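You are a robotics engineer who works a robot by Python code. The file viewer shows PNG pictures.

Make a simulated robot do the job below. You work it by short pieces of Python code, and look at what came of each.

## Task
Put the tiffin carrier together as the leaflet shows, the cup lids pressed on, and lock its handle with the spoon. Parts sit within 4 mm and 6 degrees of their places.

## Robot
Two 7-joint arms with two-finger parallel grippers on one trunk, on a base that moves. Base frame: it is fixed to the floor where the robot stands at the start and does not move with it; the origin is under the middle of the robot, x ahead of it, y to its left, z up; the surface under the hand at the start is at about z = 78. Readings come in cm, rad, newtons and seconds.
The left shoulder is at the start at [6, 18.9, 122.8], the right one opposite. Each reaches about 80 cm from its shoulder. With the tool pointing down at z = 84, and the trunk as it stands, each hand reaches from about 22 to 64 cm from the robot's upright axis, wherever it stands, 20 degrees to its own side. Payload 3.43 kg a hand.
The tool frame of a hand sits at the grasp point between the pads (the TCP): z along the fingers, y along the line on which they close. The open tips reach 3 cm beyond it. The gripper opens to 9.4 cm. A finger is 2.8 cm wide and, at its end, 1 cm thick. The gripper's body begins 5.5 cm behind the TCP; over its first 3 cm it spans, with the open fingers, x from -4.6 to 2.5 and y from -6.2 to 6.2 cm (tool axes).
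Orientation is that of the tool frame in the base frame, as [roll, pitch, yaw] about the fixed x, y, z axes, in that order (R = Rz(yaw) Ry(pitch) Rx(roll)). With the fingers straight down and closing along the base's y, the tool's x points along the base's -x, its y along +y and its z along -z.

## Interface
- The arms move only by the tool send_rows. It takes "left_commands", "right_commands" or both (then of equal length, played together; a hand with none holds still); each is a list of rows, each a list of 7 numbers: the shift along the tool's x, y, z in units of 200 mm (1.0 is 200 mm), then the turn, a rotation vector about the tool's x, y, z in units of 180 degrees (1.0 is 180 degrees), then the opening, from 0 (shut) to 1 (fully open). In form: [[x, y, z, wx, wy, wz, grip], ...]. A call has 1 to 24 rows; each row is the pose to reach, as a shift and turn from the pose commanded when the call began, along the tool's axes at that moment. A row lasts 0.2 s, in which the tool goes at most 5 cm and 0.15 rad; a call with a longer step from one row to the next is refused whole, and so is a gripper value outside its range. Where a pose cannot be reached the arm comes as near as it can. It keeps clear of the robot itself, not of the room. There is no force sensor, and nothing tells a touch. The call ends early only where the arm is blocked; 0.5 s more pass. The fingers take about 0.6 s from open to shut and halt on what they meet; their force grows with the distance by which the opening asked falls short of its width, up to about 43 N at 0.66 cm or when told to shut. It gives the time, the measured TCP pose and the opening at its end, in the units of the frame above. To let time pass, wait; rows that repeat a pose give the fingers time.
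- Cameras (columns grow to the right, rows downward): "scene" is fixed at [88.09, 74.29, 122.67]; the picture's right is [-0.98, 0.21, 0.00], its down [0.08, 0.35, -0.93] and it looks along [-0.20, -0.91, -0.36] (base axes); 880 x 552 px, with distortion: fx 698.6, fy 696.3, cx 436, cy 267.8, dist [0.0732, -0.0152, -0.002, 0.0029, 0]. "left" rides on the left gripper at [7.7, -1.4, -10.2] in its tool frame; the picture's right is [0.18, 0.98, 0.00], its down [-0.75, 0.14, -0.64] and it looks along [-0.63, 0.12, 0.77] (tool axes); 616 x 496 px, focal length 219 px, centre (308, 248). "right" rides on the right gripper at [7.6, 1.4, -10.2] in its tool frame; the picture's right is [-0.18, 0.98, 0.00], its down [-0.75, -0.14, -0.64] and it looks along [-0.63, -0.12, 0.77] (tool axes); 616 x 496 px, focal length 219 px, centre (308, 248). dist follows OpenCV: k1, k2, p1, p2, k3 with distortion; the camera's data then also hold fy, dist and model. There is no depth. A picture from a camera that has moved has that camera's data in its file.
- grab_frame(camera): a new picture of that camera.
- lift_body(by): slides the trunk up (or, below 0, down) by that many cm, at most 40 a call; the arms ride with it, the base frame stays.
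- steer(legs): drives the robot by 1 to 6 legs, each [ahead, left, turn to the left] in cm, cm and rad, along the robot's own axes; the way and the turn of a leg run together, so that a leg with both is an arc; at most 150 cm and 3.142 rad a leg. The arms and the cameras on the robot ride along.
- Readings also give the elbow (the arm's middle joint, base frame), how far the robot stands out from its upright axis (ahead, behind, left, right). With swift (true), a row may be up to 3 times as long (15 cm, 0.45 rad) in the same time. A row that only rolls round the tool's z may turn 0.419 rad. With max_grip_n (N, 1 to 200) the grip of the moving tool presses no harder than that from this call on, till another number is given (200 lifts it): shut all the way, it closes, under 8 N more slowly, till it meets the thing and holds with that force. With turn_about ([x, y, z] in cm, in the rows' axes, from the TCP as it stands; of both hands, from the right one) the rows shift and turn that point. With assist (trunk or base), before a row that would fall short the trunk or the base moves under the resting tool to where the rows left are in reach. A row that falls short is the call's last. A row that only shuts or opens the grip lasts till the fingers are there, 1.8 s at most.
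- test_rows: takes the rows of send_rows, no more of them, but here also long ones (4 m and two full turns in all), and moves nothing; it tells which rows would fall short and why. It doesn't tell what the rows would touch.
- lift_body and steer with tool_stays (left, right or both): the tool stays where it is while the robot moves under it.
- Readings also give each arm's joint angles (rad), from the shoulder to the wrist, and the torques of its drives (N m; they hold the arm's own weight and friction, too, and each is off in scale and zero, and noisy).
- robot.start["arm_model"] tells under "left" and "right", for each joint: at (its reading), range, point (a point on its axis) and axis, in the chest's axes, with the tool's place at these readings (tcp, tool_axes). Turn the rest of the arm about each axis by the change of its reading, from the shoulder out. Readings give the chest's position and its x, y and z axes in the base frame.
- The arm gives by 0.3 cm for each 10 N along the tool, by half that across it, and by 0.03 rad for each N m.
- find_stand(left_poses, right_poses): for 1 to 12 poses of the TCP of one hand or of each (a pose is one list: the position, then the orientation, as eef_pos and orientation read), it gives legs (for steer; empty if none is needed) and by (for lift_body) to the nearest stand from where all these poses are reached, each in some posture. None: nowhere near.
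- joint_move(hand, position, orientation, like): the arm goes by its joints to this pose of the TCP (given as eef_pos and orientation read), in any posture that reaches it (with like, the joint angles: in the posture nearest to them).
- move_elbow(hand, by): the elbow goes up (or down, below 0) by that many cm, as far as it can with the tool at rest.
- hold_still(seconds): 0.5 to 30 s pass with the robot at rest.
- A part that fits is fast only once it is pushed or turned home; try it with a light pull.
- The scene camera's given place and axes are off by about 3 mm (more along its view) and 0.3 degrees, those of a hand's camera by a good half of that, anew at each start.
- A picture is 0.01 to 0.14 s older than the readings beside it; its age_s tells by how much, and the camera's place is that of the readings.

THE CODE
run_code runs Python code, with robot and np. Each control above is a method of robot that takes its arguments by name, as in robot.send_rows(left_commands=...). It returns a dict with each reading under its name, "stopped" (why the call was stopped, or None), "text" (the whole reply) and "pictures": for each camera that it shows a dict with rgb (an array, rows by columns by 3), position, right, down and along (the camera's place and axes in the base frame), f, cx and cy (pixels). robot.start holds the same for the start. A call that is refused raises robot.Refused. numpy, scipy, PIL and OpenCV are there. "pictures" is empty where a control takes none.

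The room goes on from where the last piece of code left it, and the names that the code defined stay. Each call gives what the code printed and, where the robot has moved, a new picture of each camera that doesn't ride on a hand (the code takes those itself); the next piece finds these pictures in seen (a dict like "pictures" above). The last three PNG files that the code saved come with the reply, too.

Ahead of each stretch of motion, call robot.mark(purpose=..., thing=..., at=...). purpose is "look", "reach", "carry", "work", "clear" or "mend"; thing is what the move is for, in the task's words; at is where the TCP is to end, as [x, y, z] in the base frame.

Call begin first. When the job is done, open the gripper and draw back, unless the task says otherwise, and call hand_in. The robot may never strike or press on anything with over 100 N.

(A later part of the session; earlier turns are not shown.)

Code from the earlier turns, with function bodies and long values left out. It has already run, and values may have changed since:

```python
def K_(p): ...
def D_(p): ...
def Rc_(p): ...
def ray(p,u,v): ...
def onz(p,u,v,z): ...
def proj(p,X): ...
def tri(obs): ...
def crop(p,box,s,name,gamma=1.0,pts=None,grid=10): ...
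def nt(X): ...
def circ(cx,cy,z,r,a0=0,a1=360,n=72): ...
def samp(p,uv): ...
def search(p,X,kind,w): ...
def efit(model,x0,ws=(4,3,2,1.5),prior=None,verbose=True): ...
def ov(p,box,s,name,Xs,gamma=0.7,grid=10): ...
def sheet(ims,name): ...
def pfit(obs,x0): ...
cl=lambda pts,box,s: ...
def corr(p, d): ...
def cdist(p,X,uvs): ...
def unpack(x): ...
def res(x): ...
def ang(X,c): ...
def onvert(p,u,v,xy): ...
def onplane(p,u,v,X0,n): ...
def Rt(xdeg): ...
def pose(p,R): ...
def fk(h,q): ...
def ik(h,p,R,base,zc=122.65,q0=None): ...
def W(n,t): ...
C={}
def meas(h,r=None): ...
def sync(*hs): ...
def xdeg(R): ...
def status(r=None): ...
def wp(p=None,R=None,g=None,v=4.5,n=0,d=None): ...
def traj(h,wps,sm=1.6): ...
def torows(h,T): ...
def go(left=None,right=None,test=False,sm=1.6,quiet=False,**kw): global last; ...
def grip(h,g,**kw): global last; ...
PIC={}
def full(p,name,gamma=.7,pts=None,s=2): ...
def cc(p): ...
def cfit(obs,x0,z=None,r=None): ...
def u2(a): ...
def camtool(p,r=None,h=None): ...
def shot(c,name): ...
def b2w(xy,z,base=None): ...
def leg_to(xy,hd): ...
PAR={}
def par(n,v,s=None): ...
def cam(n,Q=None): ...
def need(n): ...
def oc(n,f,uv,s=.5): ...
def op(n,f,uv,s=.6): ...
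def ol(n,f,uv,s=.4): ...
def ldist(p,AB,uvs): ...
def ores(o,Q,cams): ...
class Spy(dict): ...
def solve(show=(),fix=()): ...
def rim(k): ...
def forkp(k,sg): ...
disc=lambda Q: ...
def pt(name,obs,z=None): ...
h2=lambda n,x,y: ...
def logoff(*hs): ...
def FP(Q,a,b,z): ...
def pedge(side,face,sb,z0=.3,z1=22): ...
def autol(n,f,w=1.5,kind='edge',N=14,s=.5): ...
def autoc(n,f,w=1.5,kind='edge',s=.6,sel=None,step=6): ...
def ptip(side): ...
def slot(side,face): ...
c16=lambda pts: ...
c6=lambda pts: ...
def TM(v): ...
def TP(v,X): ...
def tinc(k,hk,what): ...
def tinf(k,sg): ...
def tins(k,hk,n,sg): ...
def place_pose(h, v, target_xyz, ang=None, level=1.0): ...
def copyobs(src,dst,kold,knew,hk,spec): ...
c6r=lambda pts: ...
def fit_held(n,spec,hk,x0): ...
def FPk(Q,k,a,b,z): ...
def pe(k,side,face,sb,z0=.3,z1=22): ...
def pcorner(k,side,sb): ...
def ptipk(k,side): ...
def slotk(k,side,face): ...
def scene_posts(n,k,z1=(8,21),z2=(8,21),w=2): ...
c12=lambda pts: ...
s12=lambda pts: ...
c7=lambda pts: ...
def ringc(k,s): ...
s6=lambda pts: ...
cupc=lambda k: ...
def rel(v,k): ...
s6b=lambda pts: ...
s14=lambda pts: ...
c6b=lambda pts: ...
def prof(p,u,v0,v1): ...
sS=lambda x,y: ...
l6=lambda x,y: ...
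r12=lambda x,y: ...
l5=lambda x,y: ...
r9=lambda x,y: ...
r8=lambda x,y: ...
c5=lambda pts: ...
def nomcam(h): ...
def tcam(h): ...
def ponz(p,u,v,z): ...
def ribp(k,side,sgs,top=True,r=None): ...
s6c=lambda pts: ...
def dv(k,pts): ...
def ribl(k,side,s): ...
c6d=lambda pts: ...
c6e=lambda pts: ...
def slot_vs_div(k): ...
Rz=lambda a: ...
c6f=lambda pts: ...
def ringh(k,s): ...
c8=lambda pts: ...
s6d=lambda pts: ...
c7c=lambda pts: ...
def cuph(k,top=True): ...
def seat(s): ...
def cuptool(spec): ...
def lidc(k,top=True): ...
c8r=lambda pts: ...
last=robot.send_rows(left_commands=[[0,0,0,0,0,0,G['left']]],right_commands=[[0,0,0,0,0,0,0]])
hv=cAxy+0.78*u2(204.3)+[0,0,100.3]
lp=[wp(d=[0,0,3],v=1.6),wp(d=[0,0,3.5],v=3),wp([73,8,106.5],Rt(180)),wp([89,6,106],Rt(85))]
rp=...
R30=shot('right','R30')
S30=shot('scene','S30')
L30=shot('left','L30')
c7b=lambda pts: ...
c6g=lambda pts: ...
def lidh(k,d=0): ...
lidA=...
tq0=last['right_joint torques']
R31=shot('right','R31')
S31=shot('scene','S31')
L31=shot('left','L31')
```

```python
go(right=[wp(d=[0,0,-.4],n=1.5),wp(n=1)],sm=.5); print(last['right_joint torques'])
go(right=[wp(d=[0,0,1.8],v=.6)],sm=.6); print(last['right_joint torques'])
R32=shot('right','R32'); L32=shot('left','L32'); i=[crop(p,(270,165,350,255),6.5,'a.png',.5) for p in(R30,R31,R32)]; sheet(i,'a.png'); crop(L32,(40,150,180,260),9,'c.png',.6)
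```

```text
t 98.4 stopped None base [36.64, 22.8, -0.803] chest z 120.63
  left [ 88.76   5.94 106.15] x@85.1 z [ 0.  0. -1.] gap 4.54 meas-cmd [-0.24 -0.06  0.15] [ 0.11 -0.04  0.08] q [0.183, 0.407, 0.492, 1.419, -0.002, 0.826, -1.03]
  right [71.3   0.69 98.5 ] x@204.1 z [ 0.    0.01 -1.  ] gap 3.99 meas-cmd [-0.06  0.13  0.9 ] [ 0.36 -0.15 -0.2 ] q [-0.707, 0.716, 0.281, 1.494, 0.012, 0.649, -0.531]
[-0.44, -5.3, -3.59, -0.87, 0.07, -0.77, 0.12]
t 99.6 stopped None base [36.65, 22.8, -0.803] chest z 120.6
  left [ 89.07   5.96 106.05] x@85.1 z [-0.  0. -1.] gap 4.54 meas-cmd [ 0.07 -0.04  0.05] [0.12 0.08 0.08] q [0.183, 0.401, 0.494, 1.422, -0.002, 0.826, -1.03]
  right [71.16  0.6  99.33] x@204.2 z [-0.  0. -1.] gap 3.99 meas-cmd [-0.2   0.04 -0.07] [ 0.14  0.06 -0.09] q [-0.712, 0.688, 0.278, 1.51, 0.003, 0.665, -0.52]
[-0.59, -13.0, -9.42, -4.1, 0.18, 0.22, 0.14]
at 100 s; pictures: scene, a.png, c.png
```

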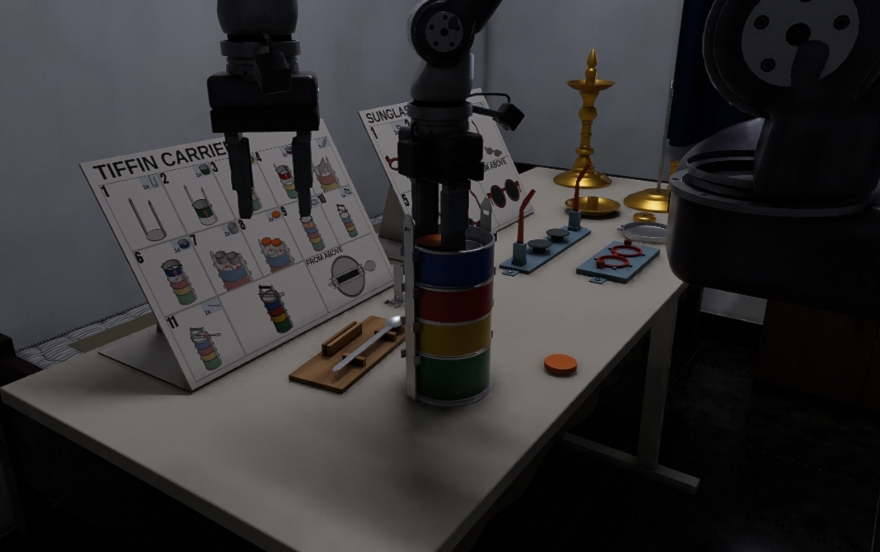

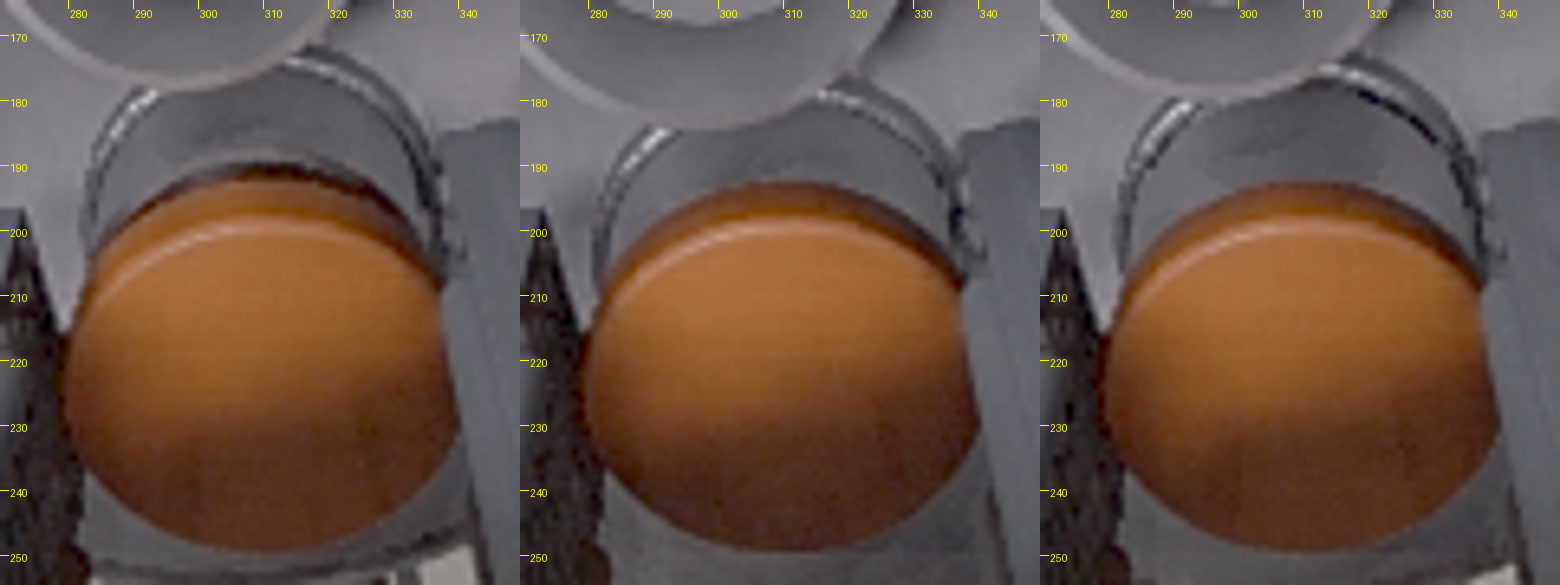

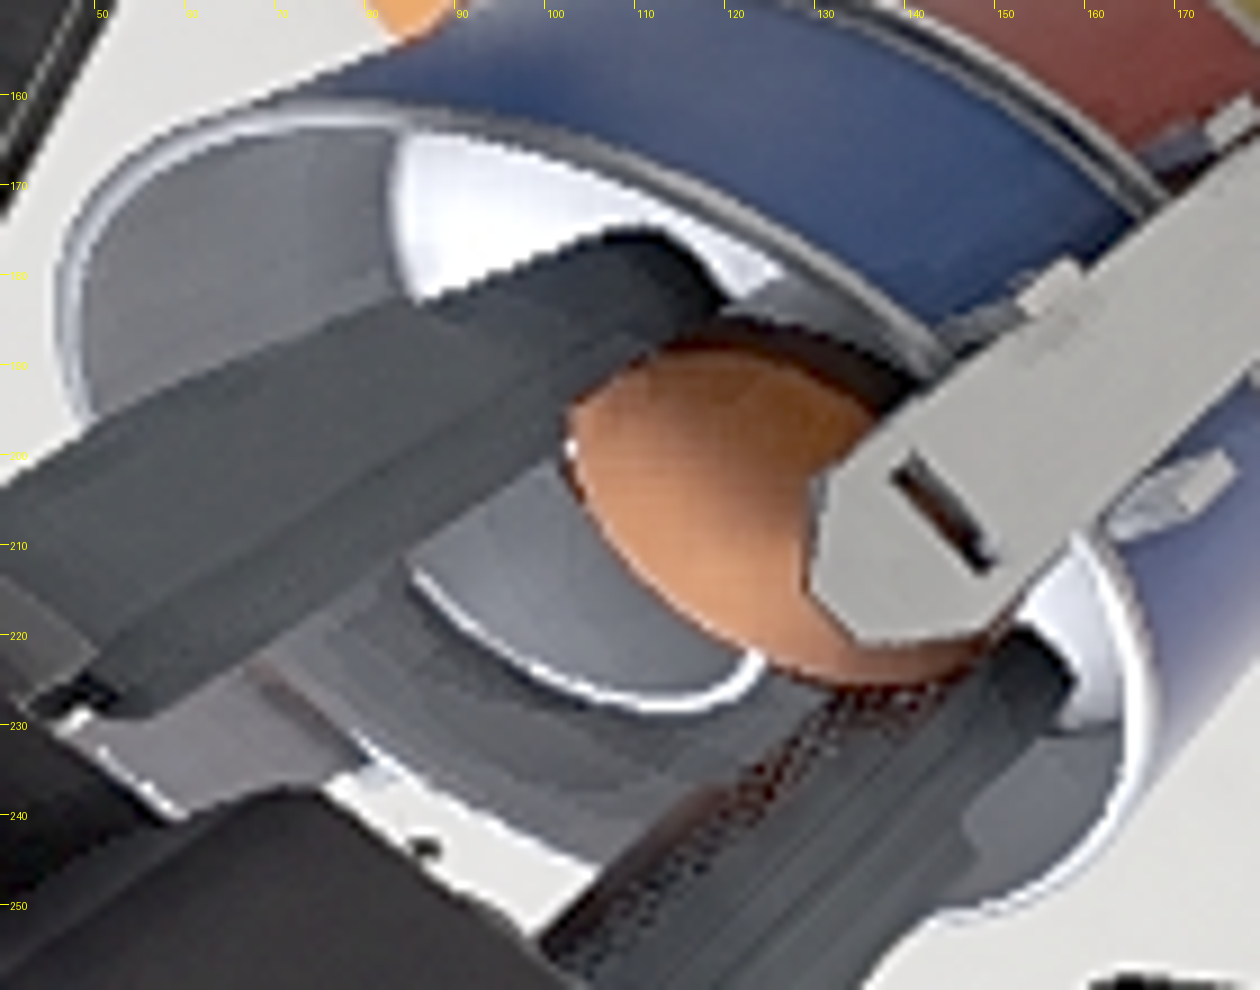

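```python
go(right=[wp(d=0.06*u2(24)+[0,0,-.88],v=.45)],sm=.6)
R33=shot('right','R33')
robot.mark(purpose='clear',thing='cup lid',at=[69,4,104])
grip('right',4.8)
l1=PAR['lid1']; gl=np.array([l1[0]+.08,l1[1]-.1,81.25])-0.8*u2(204.3)
path=[wp(d=[0,0,2.5],v=1.6),wp(d=[0,0,3],v=3),wp([65,6.5,104],g=5.6),wp([56.5,1.5,98]),wp(gl+[0,0,9]),wp(gl+[0,0,3]),wp(gl,v=1.4)]
robot.mark(purpose='reach',thing='cup lid',at=gl.tolist())
go(right=path); logoff('right')
R34=shot('right','R34'); L34=shot('left','L34'); crop(R33,(220,90,400,290),5,'a.png',.6); crop(R34,(230,120,390,280),7,'b.png',.7); crop(L34,(40,150,180,260),9,'c.png',.8)
```

```text
t 100.5 stopped None base [36.64, 22.81, -0.803] chest z 120.6
  left [ 89.08   5.98 106.04] x@85.1 z [-0.  0. -1.] gap 4.54 meas-cmd [ 0.08 -0.02  0.04] [0.12 0.08 0.08] q [0.183, 0.401, 0.494, 1.422, -0.002, 0.824, -1.03]
  right [71.19  0.6  98.46] x@204.2 z [ 0.    0.01 -1.  ] gap 3.99 meas-cmd [-0.22  0.02 -0.06] [ 0.31 -0.18 -0.09] q [-0.709, 0.703, 0.284, 1.503, 0.007, 0.648, -0.527]
right gap 4.76 None
t 104.4 stopped None base [36.64, 22.8, -0.803] chest z 120.31
  left [ 89.06   5.96 106.03] x@85.1 z [-0.  0. -1.] gap 4.54 meas-cmd [ 0.06 -0.04  0.03] [0.12 0.08 0.08] q [0.185, 0.396, 0.492, 1.421, -0.002, 0.833, -1.031]
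  right [55.5  -0.41 81.3 ] x@204.6 z [ 0.  0. -1.] gap 5.55 meas-cmd [-0.15  0.01  0.05] [ 0.15 -0.12  0.26] q [-0.627, 0.829, 0.646, 1.749, -0.019, -0.089, -0.59]
at 104 s; pictures: scene, a.png, b.png, c.png
```

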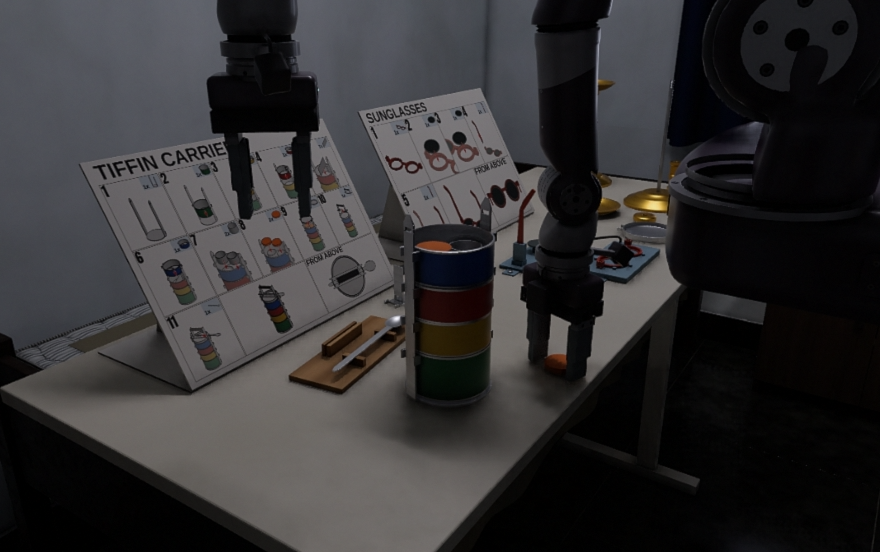

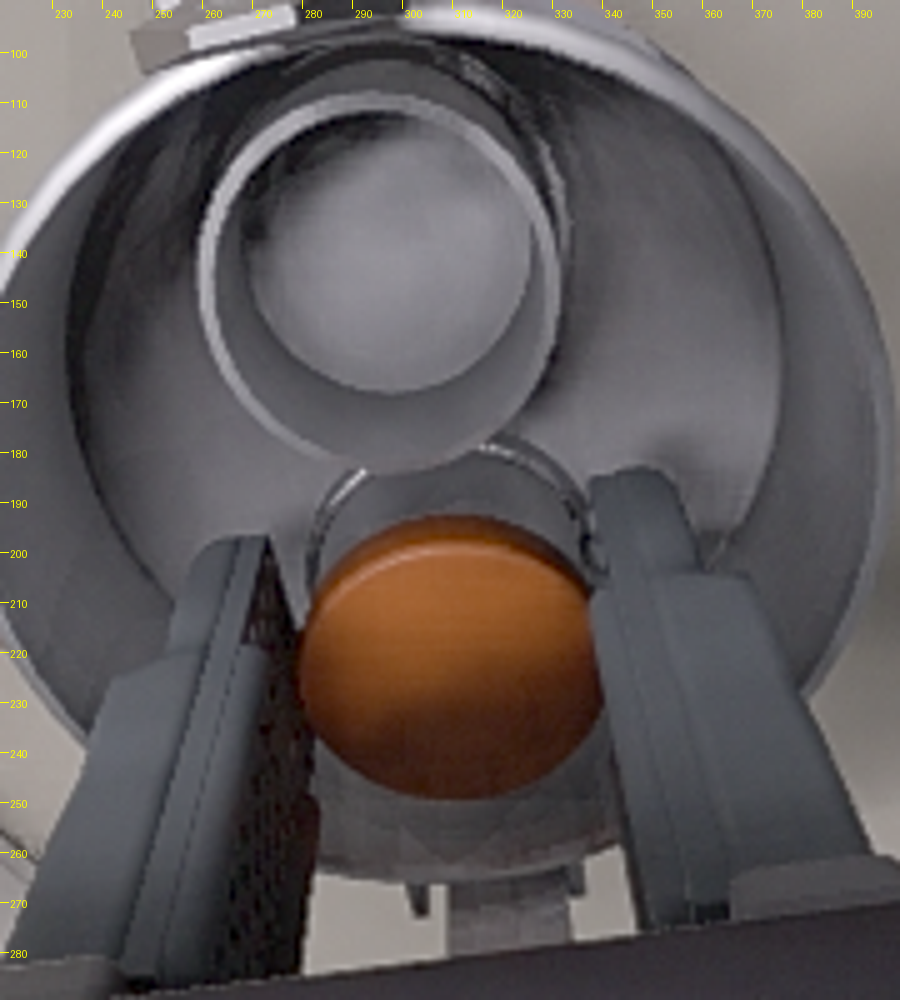

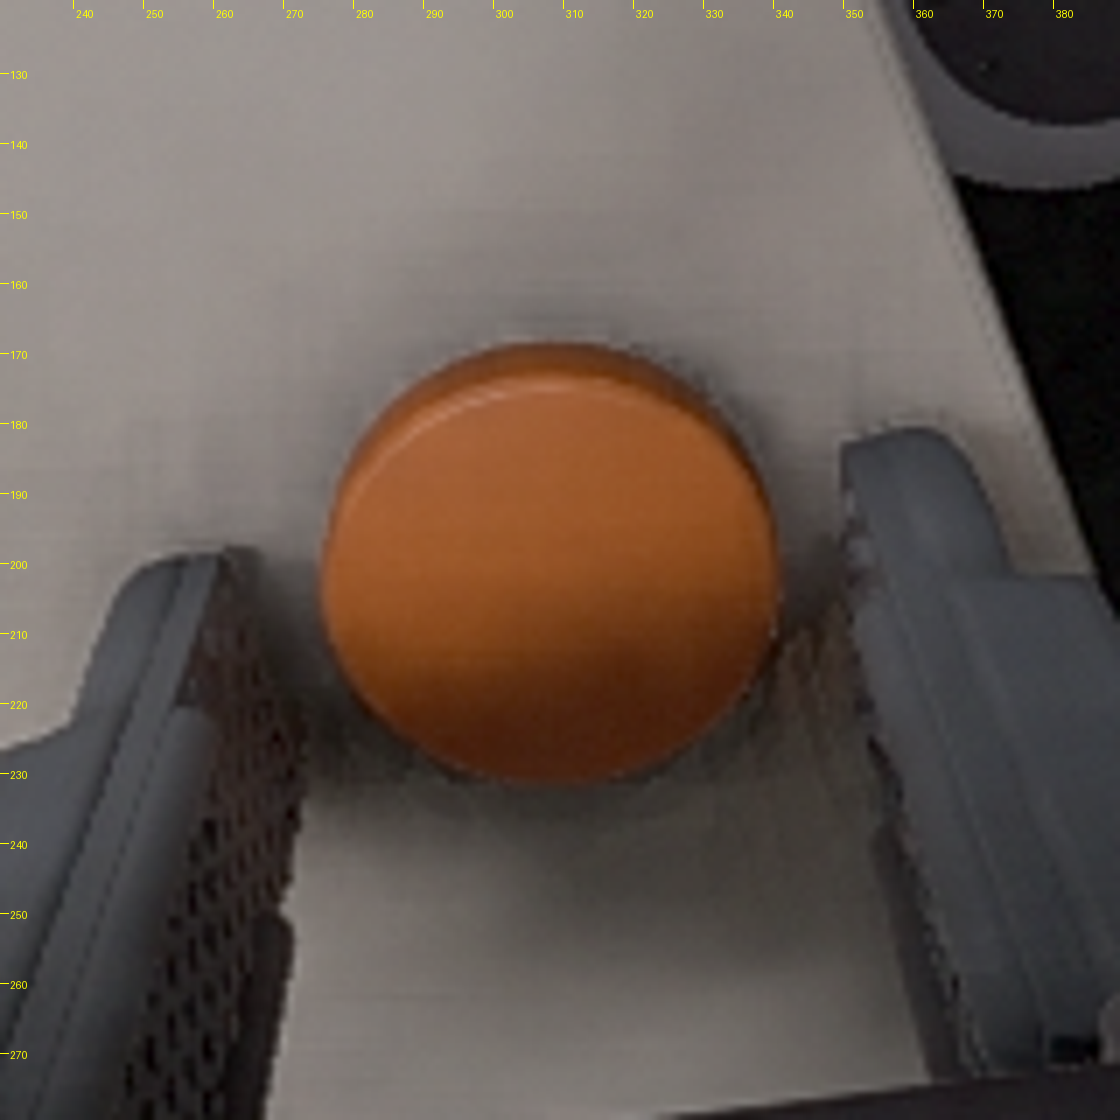

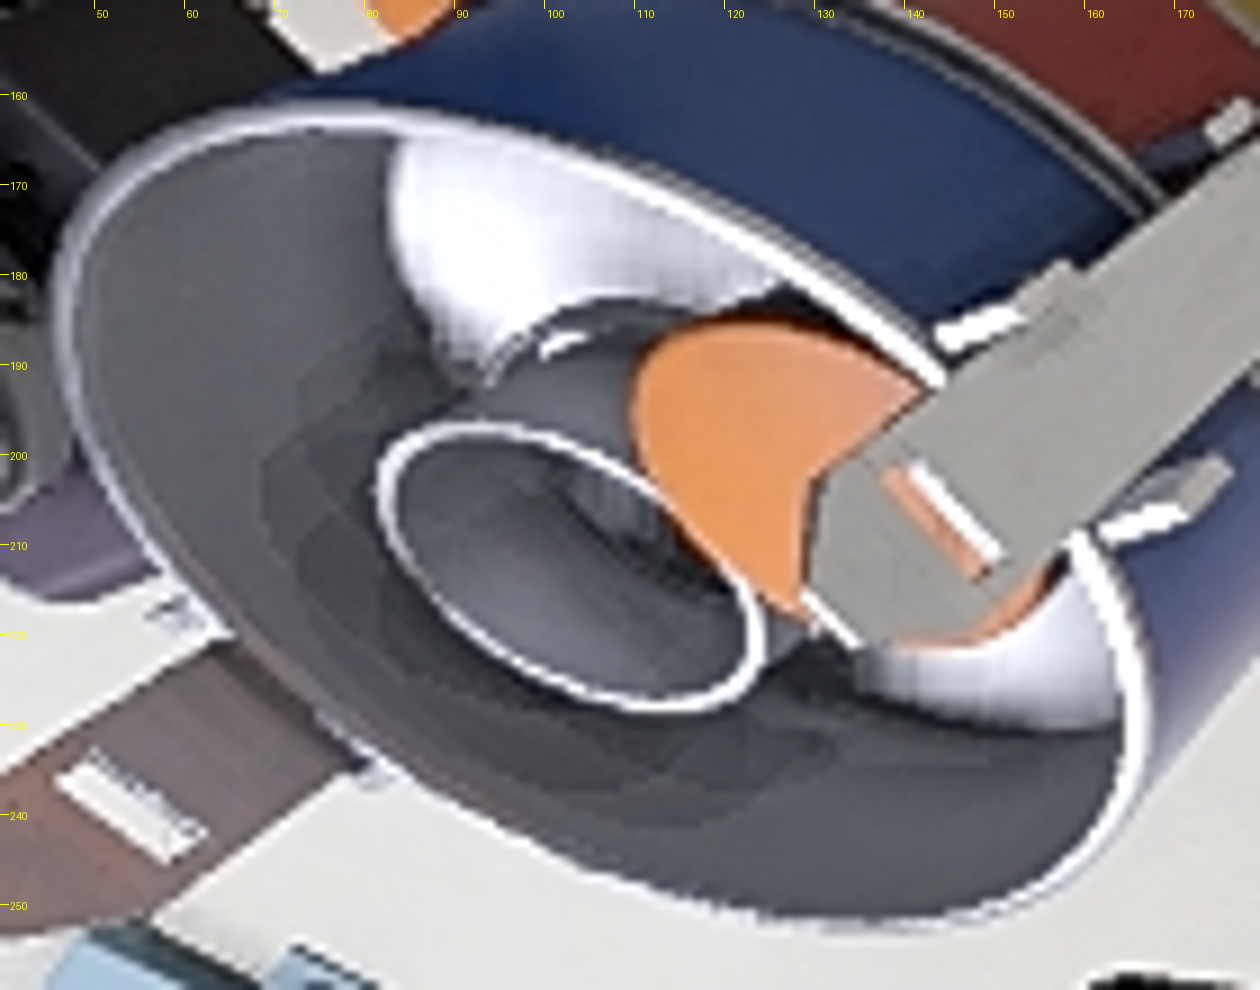

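```python
grip('right',0)
cB=PAR['cB']; hv=np.array([cB[0]+.15,cB[1]-.08,99.7])-0.8*u2(204.3)
path=[wp(d=[0,0,2],v=2),wp([56.5,1.5,96]),wp([59,4,104.3]),wp([66,5.5,104.5],v=3.5),wp(hv+[0,0,4.3],v=3),wp(hv,v=1.8)]
robot.mark(purpose='carry',thing='cup lid',at=[float(hv[0]),float(hv[1]),98.5])
go(right=path); logoff('right')
R35=shot('right','R35'); S35=shot('scene','S35'); L35=shot('left','L35'); crop(R35,(220,110,400,290),7,'a.png',.6); crop(S35,(385,180,515,280),9,'b.png',.6); crop(L35,(40,150,180,260),9,'c.png',.7)
```

```text
right gap 3.98 None
t 108.5 stopped None base [36.64, 22.8, -0.803] chest z 120.31
  left [ 89.07   5.96 106.03] x@85.1 z [-0.  0. -1.] gap 4.54 meas-cmd [ 0.07 -0.04  0.03] [0.12 0.08 0.08] q [0.183, 0.396, 0.492, 1.422, -0.002, 0.833, -1.031]
  right [68.24 -0.92 99.63] x@204.6 z [-0.  0. -1.] gap 3.98 meas-cmd [-0.26 -0.01 -0.07] [0.14 0.06 0.31] q [-0.668, 0.6, 0.3, 1.639, 0.002, 0.6, -0.569]
at 109 s; pictures: scene, a.png, b.png, c.png
```

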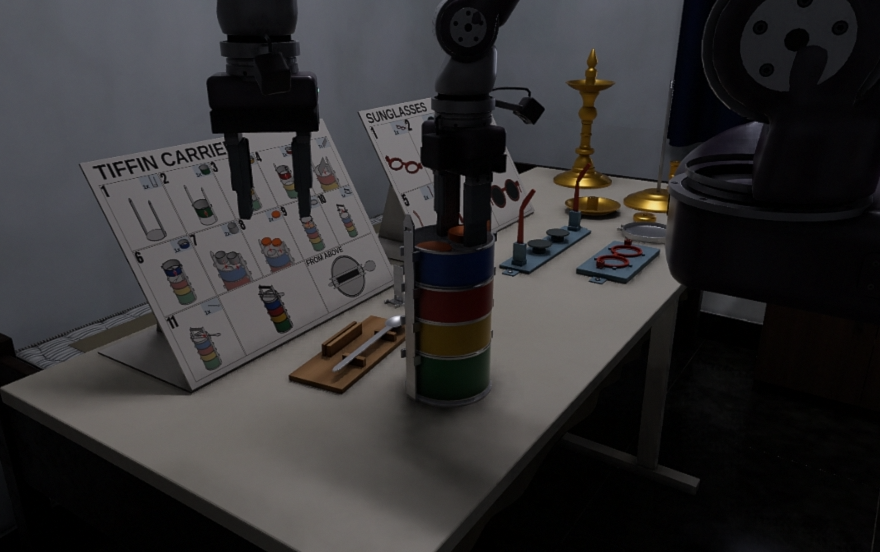

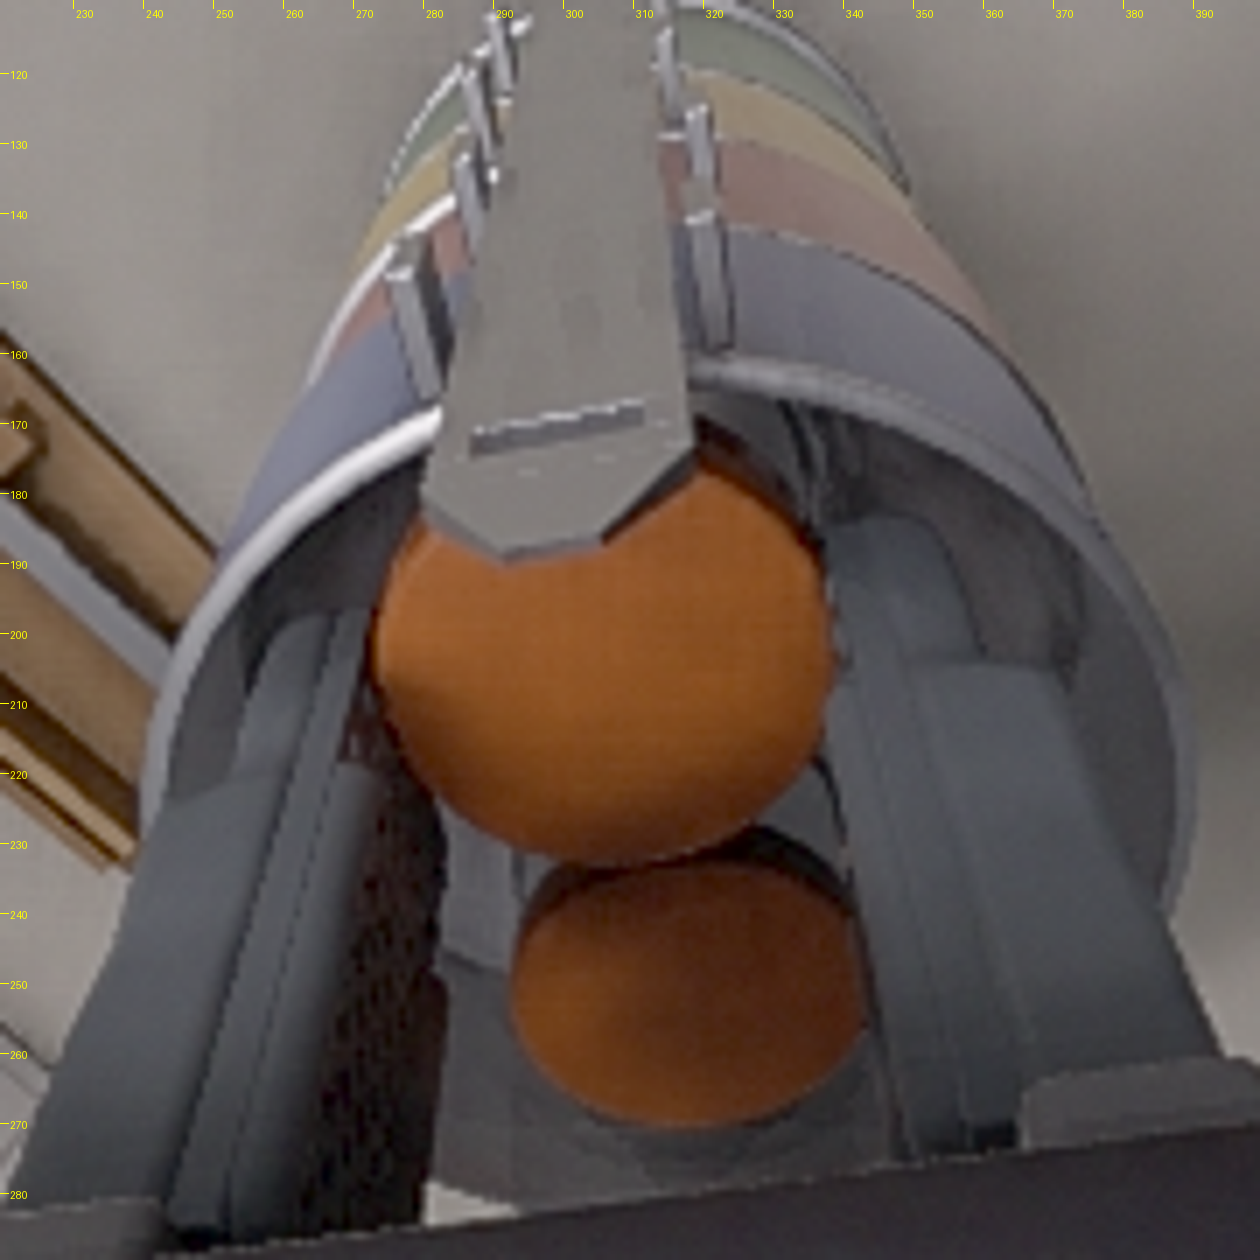

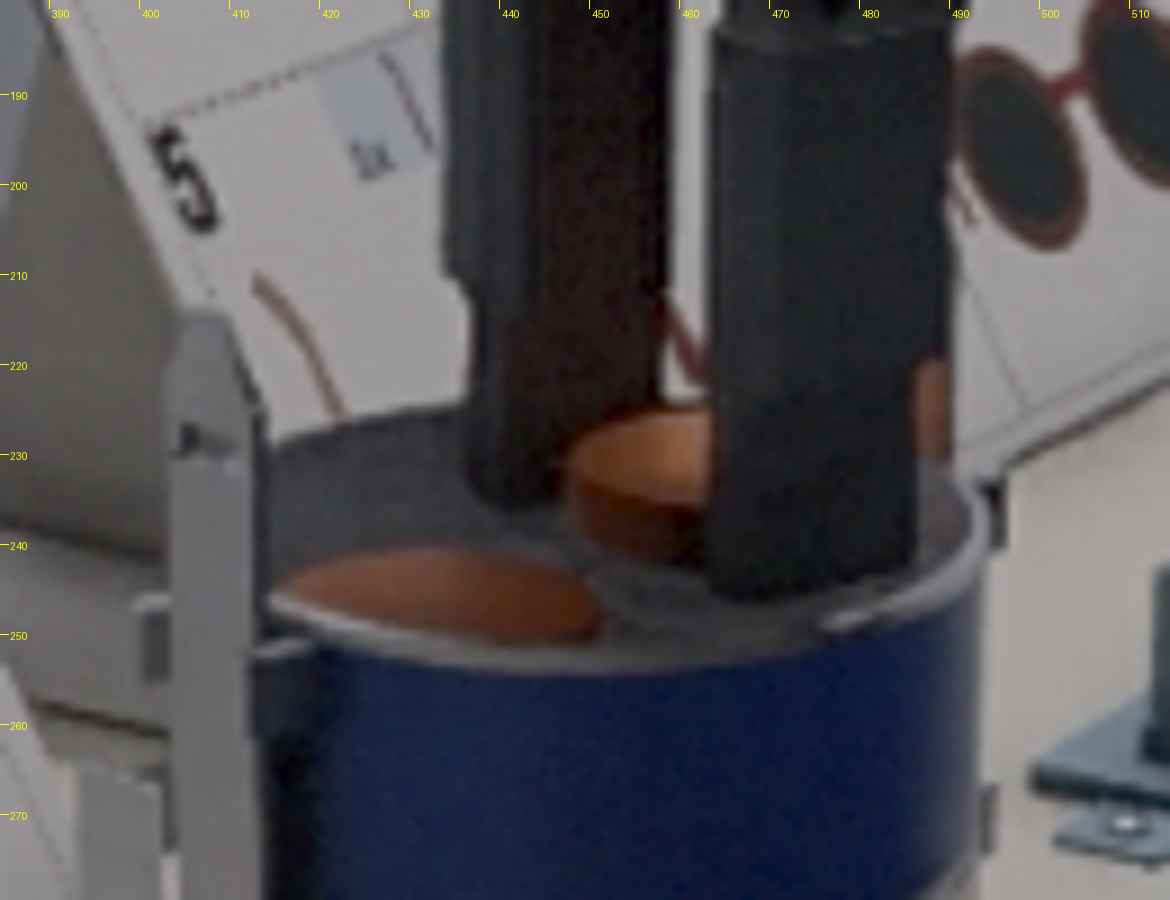

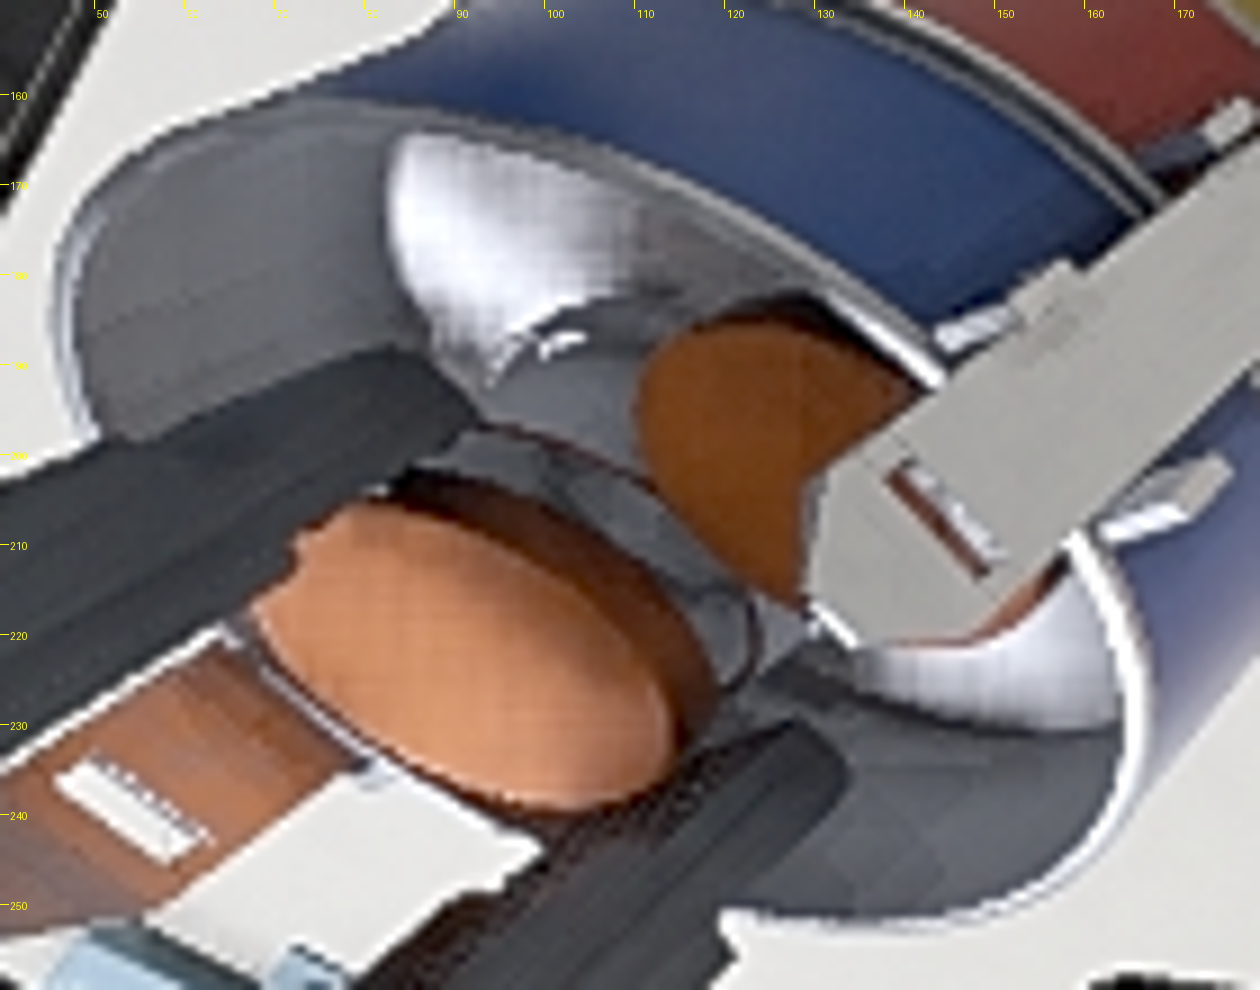

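```python
crop(PIC['R35'],(220,110,400,290),7,'a.png',gamma=0.8)
crop(PIC['L35'],(40,150,150,260),9,'b.png',gamma=0.8)
crop(PIC['S35'],(385,180,500,270),9,'c.png',gamma=0.8)
```

```text
at 109 s; pictures: a.png, b.png, c.png
```

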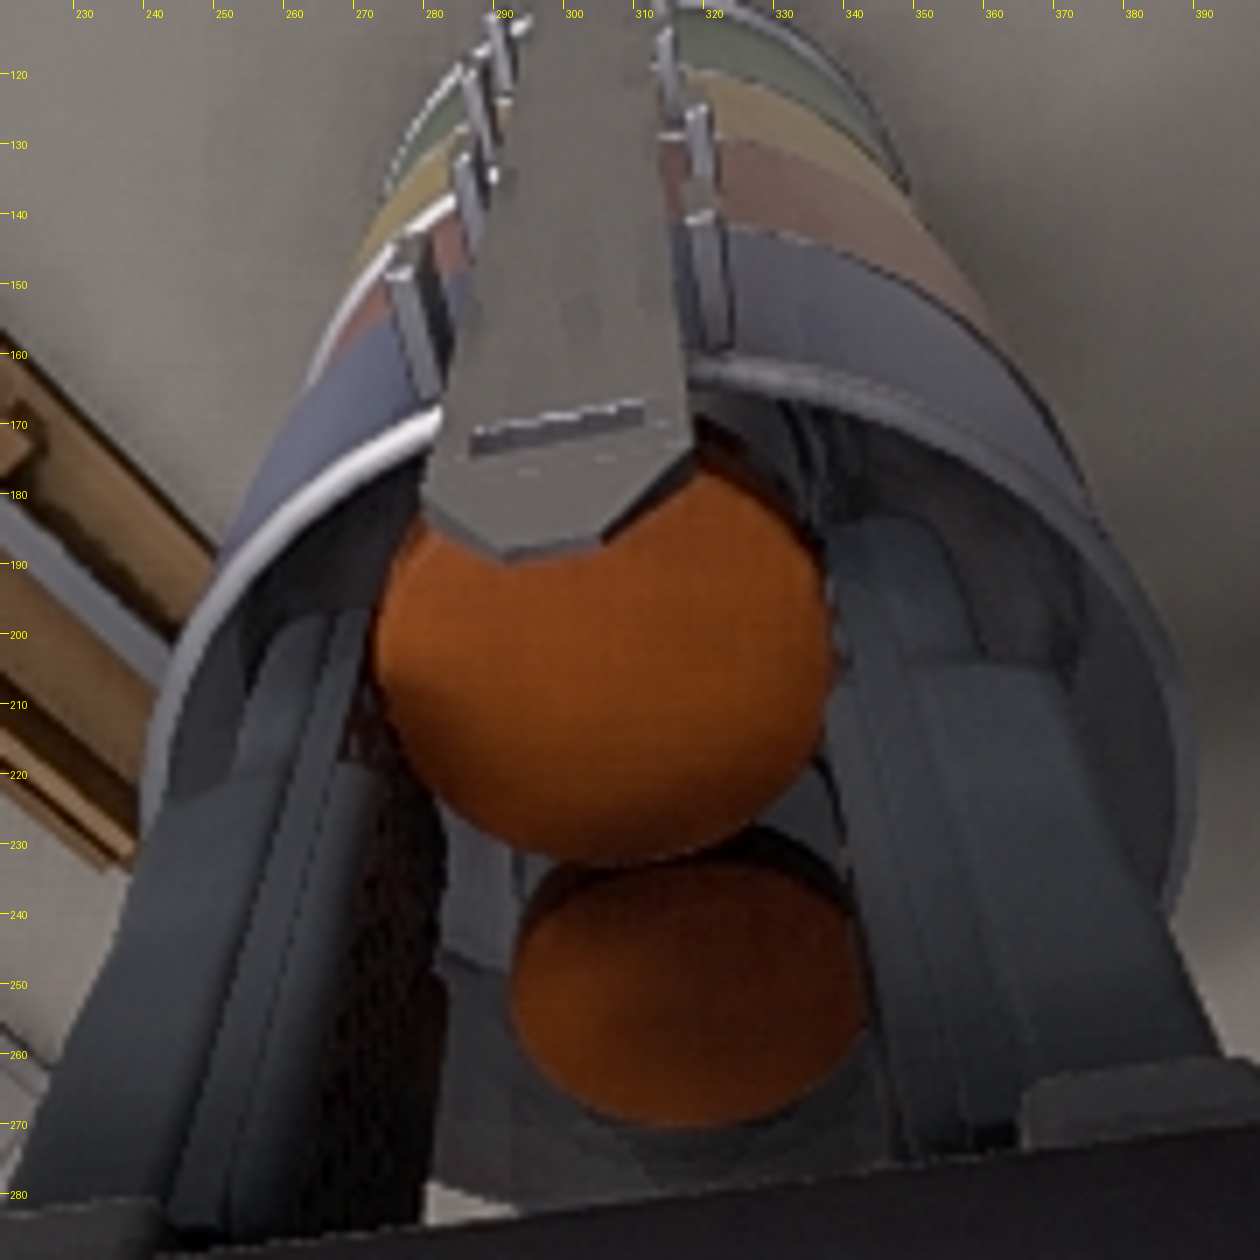

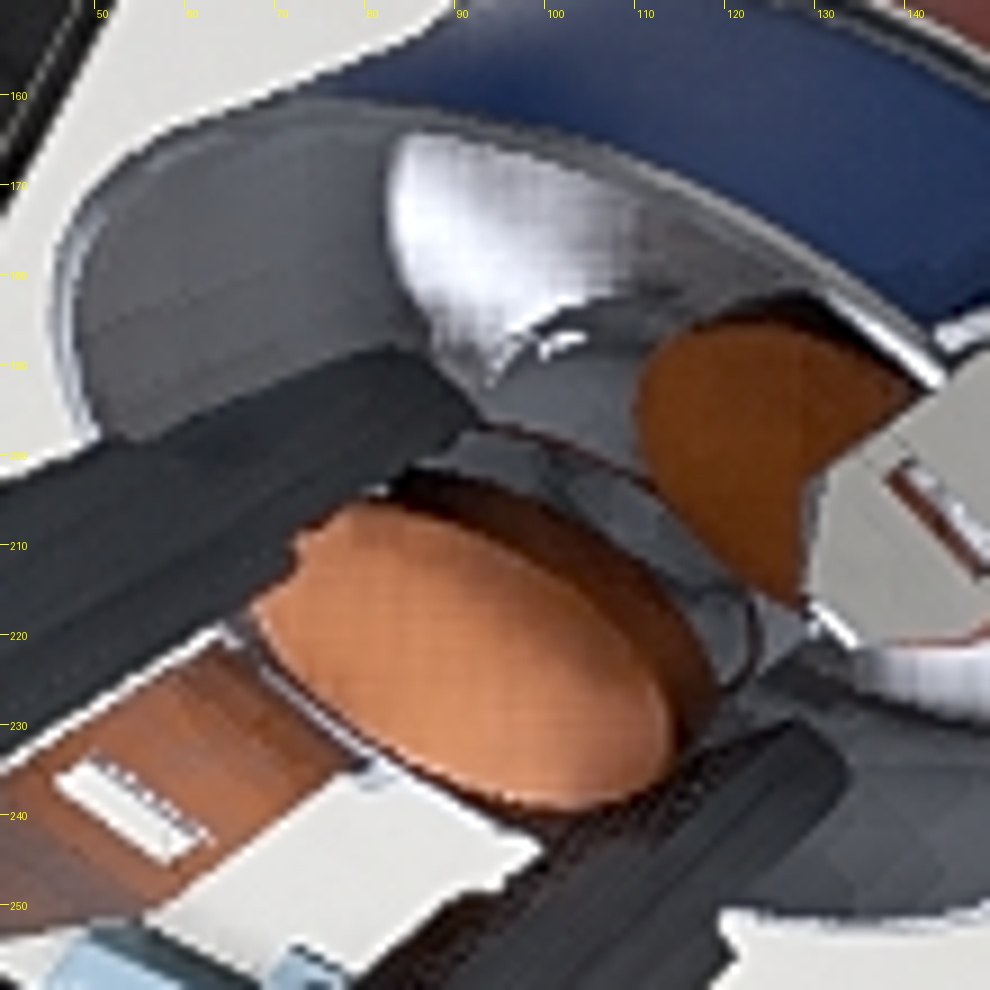

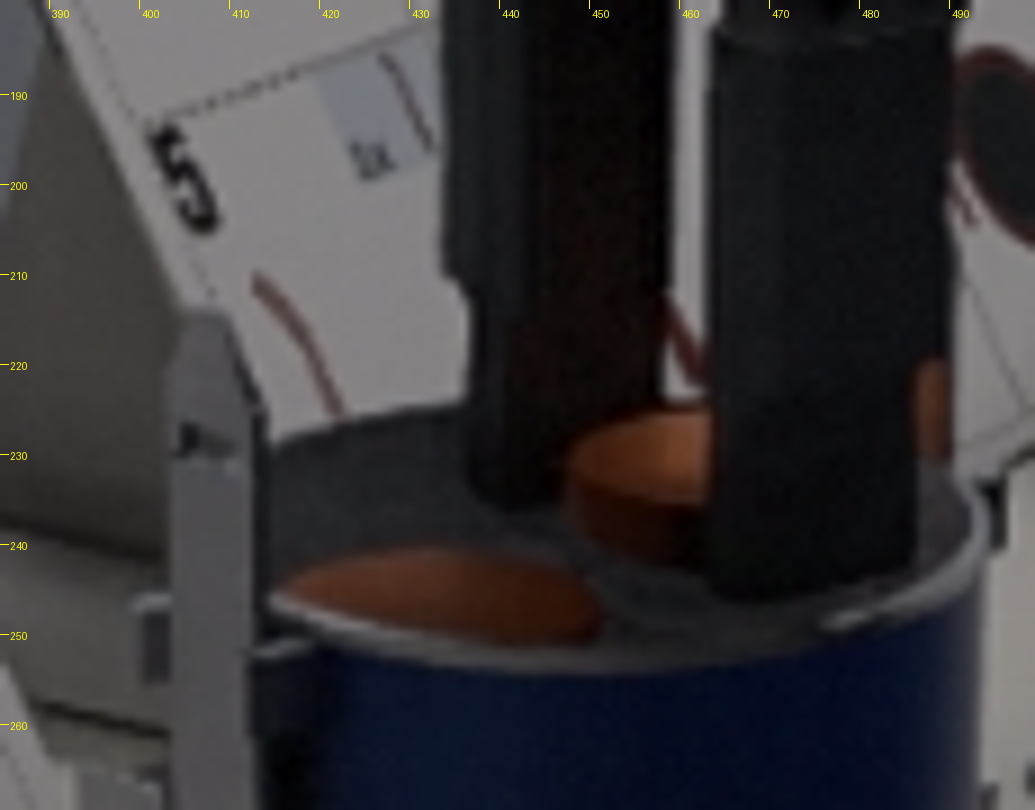

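```python
c9L=lambda pts:cl(pts,(40,150),9); c9S=lambda pts:cl(pts,(385,180),9)
par('l35',[67.6,-1.2,97.4]); par('lA',[71.84,0.79,96.45])
oc('R35',lidh('l35'),c7b([(700,472),(780,525),(826,600),(833,680),(800,775),(720,845),(620,868),(510,848),(420,778),(374,670),(392,570)]),.6)
oc('R35',tinc('bF','h','rim'),c7b([(150,800),(185,665),(270,530),(400,432),(720,372),(850,392),(980,455),(1100,565),(1175,700),(1185,830)]),.7)
oc('R35',lidh('lA'),c7b([(690,862),(800,880),(866,990),(800,1095),(690,1127),(580,1100),(512,1000),(550,905)]),.6)
oc('S35',lidh('l35'),c9S([(568,470),(600,425),(680,408),(600,495),(690,507)]),.5)
oc('S35',lidh('lA'),c9S([(283,588),(350,558),(450,546),(550,562),(600,600)]),.5)
oc('L35',lidh('l35'),c9L([(252,605),(370,505),(480,525),(600,595),(672,700),(650,780),(560,812),(430,780),(310,700)]),.5)
oc('L35',cuph('cB'),c9L([(480,428),(600,462),(735,575),(757,640)]),.4)
oc('L35',lidh('lA'),c9L([(637,400),(680,340),(760,322),(860,350),(660,490),(730,565)]),.5)
solve(show=['l35','cB','lA','cA','bF'])
print(PAR['l35']-PAR['cB'], meas('right')[0], C['right'][0])
ov(cam('L35'),(40,150,150,260),9,'b.png',[lidh('l35')(PAR)[::4],cuph('cB')(PAR)[::4],lidh('lA')(PAR)[::4]])
ov(cam('R35'),(220,110,400,290),7,'a.png',[lidh('l35')(PAR)[::4],cuph('cB')(PAR)[::4],lidh('lA')(PAR)[::4]])
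```

```text
l35 [67.65 -1.3  97.44] +- [0.04 0.04 0.13]
cB [67.64 -1.15 95.71] +- [0.04 0.04 0.13]
lA [72.    0.73 96.47] +- [0.04 0.04 0.13]
cA [71.86  0.8  95.72] +- [0.04 0.04 0.13]
bF [ 69.84  -0.13  97.21   0.14   0.24 204.15] +- [0.03 0.03 0.13 0.17 0.19 0.19]
  bad 18 R0 c [ 0.5 -2.4 -3.2 -2.1 -0.5]
  bad 98 R8 c [ 2.3 -0.2 -1.  -0.8 -0.4  1.   1.1  0.2 -0.2  0.1  0.2  0.3  2.7]
  bad 123 R12 c [-3.2 -0.   0.7  0.4 -0.2  0.3  0.6  0.7]
  bad 219 L20 p [0.5 2.  0.7 2.7]
[ 0.   -0.15  1.74] [68.24 -0.92 99.63] [68.5  -0.91 99.7 ]
at 109 s; pictures: b.png, a.png
```

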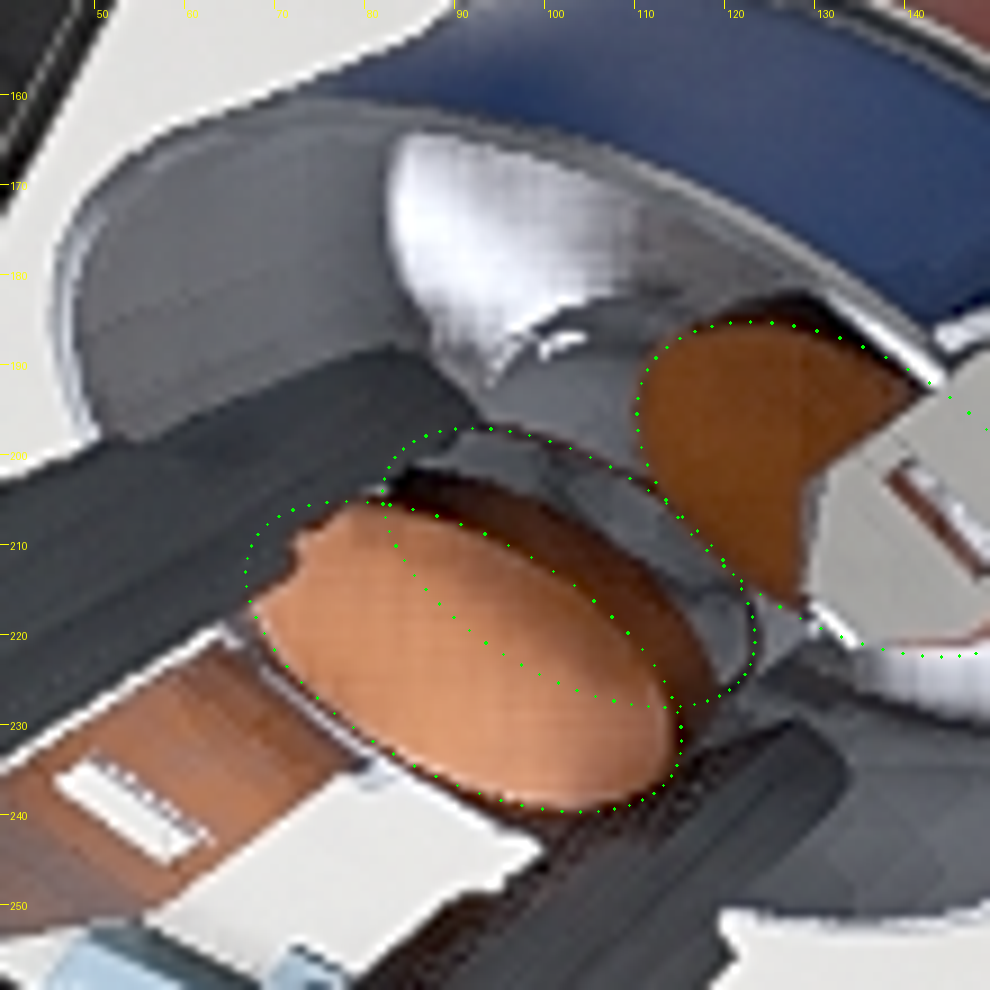

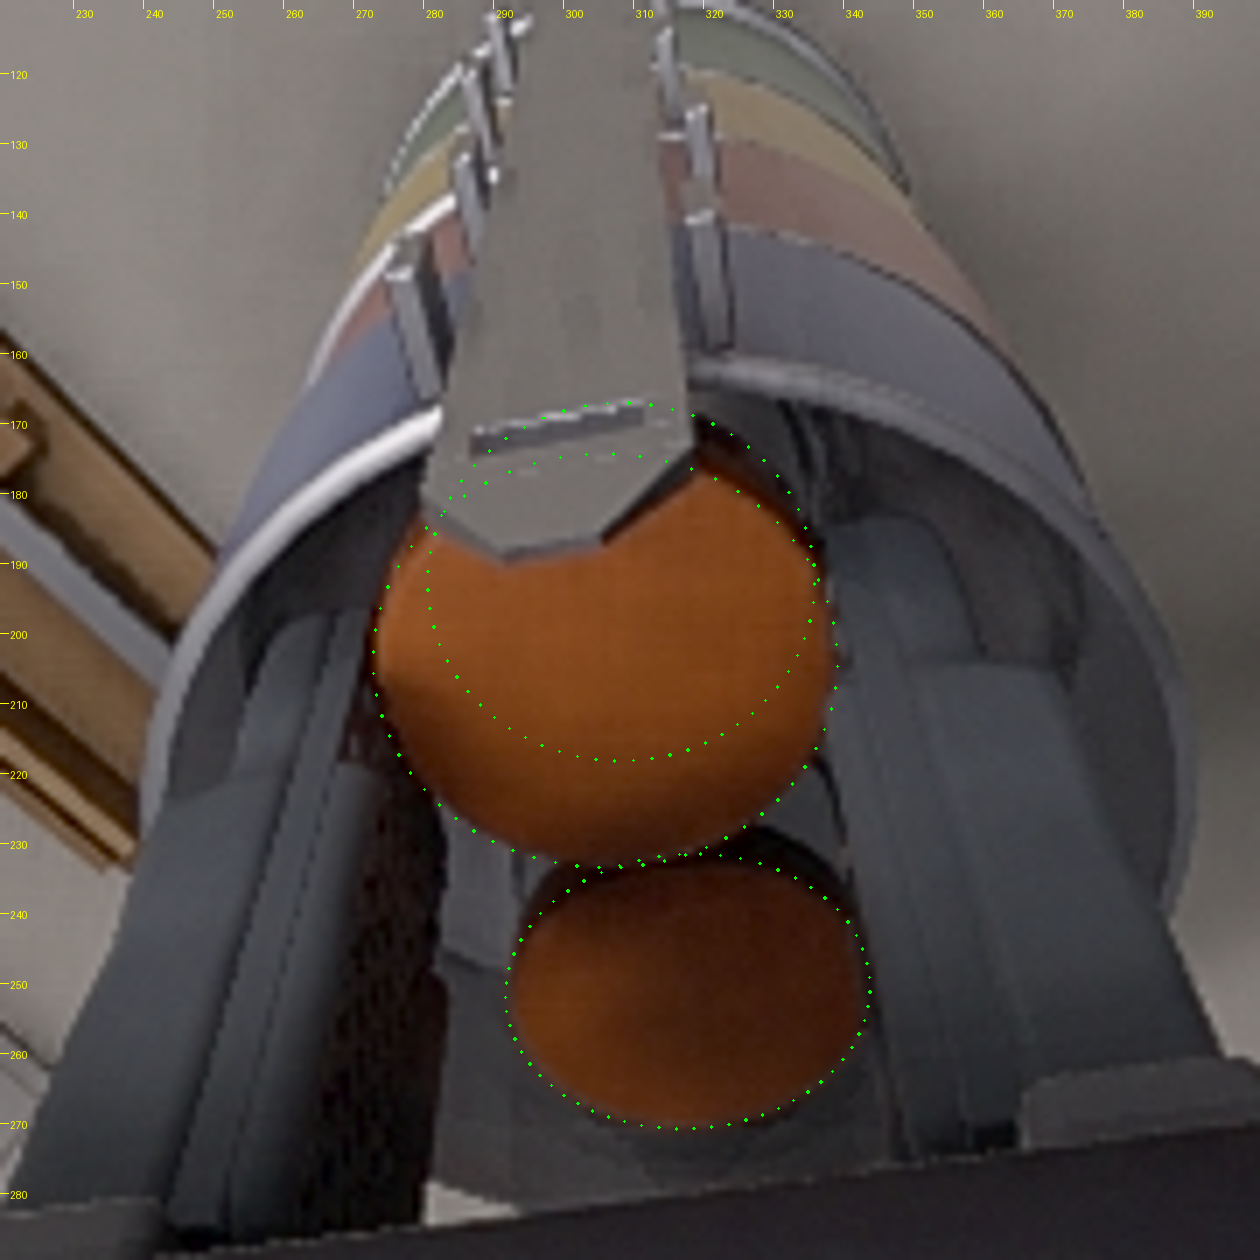

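```python
p0,R0=C['right']; xy=p0[:2]+np.array([0,0.14])
robot.mark(purpose='work',thing='second cup lid',at=[float(xy[0]),float(xy[1]),97.6])
go(right=[wp(np.r_[xy,99.3],R0,v=.4),wp(np.r_[xy,98.5],R0,v=.4),wp(np.r_[xy,97.6],R0,v=.3)],sm=0.3)
shot('right','R36');shot('left','L36');shot('scene','S36')
crop(PIC['R36'],(220,110,400,290),6,'a.png',gamma=0.8)
crop(PIC['L36'],(40,150,150,260),9,'b.png',gamma=0.8)
crop(PIC['S36'],(385,180,500,270),9,'c.png',gamma=0.8)
```

```text
t 110.1 stopped None base [36.64, 22.8, -0.803] chest z 120.3
  left [ 88.86   6.07 106.05] x@85.1 z [ 0.  0. -1.] gap 4.54 meas-cmd [-0.14  0.07  0.05] [ 0.11 -0.04  0.08] q [0.183, 0.401, 0.492, 1.417, -0.002, 0.833, -1.03]
  right [68.31 -0.82 98.73] x@204.6 z [-0. -0. -1.] gap 3.98 meas-cmd [-0.19 -0.05  1.13] [-0.08  0.09  0.26] q [-0.672, 0.634, 0.305, 1.616, -0.002, 0.588, -0.56]
at 110 s; pictures: scene, a.png, b.png, c.png
```

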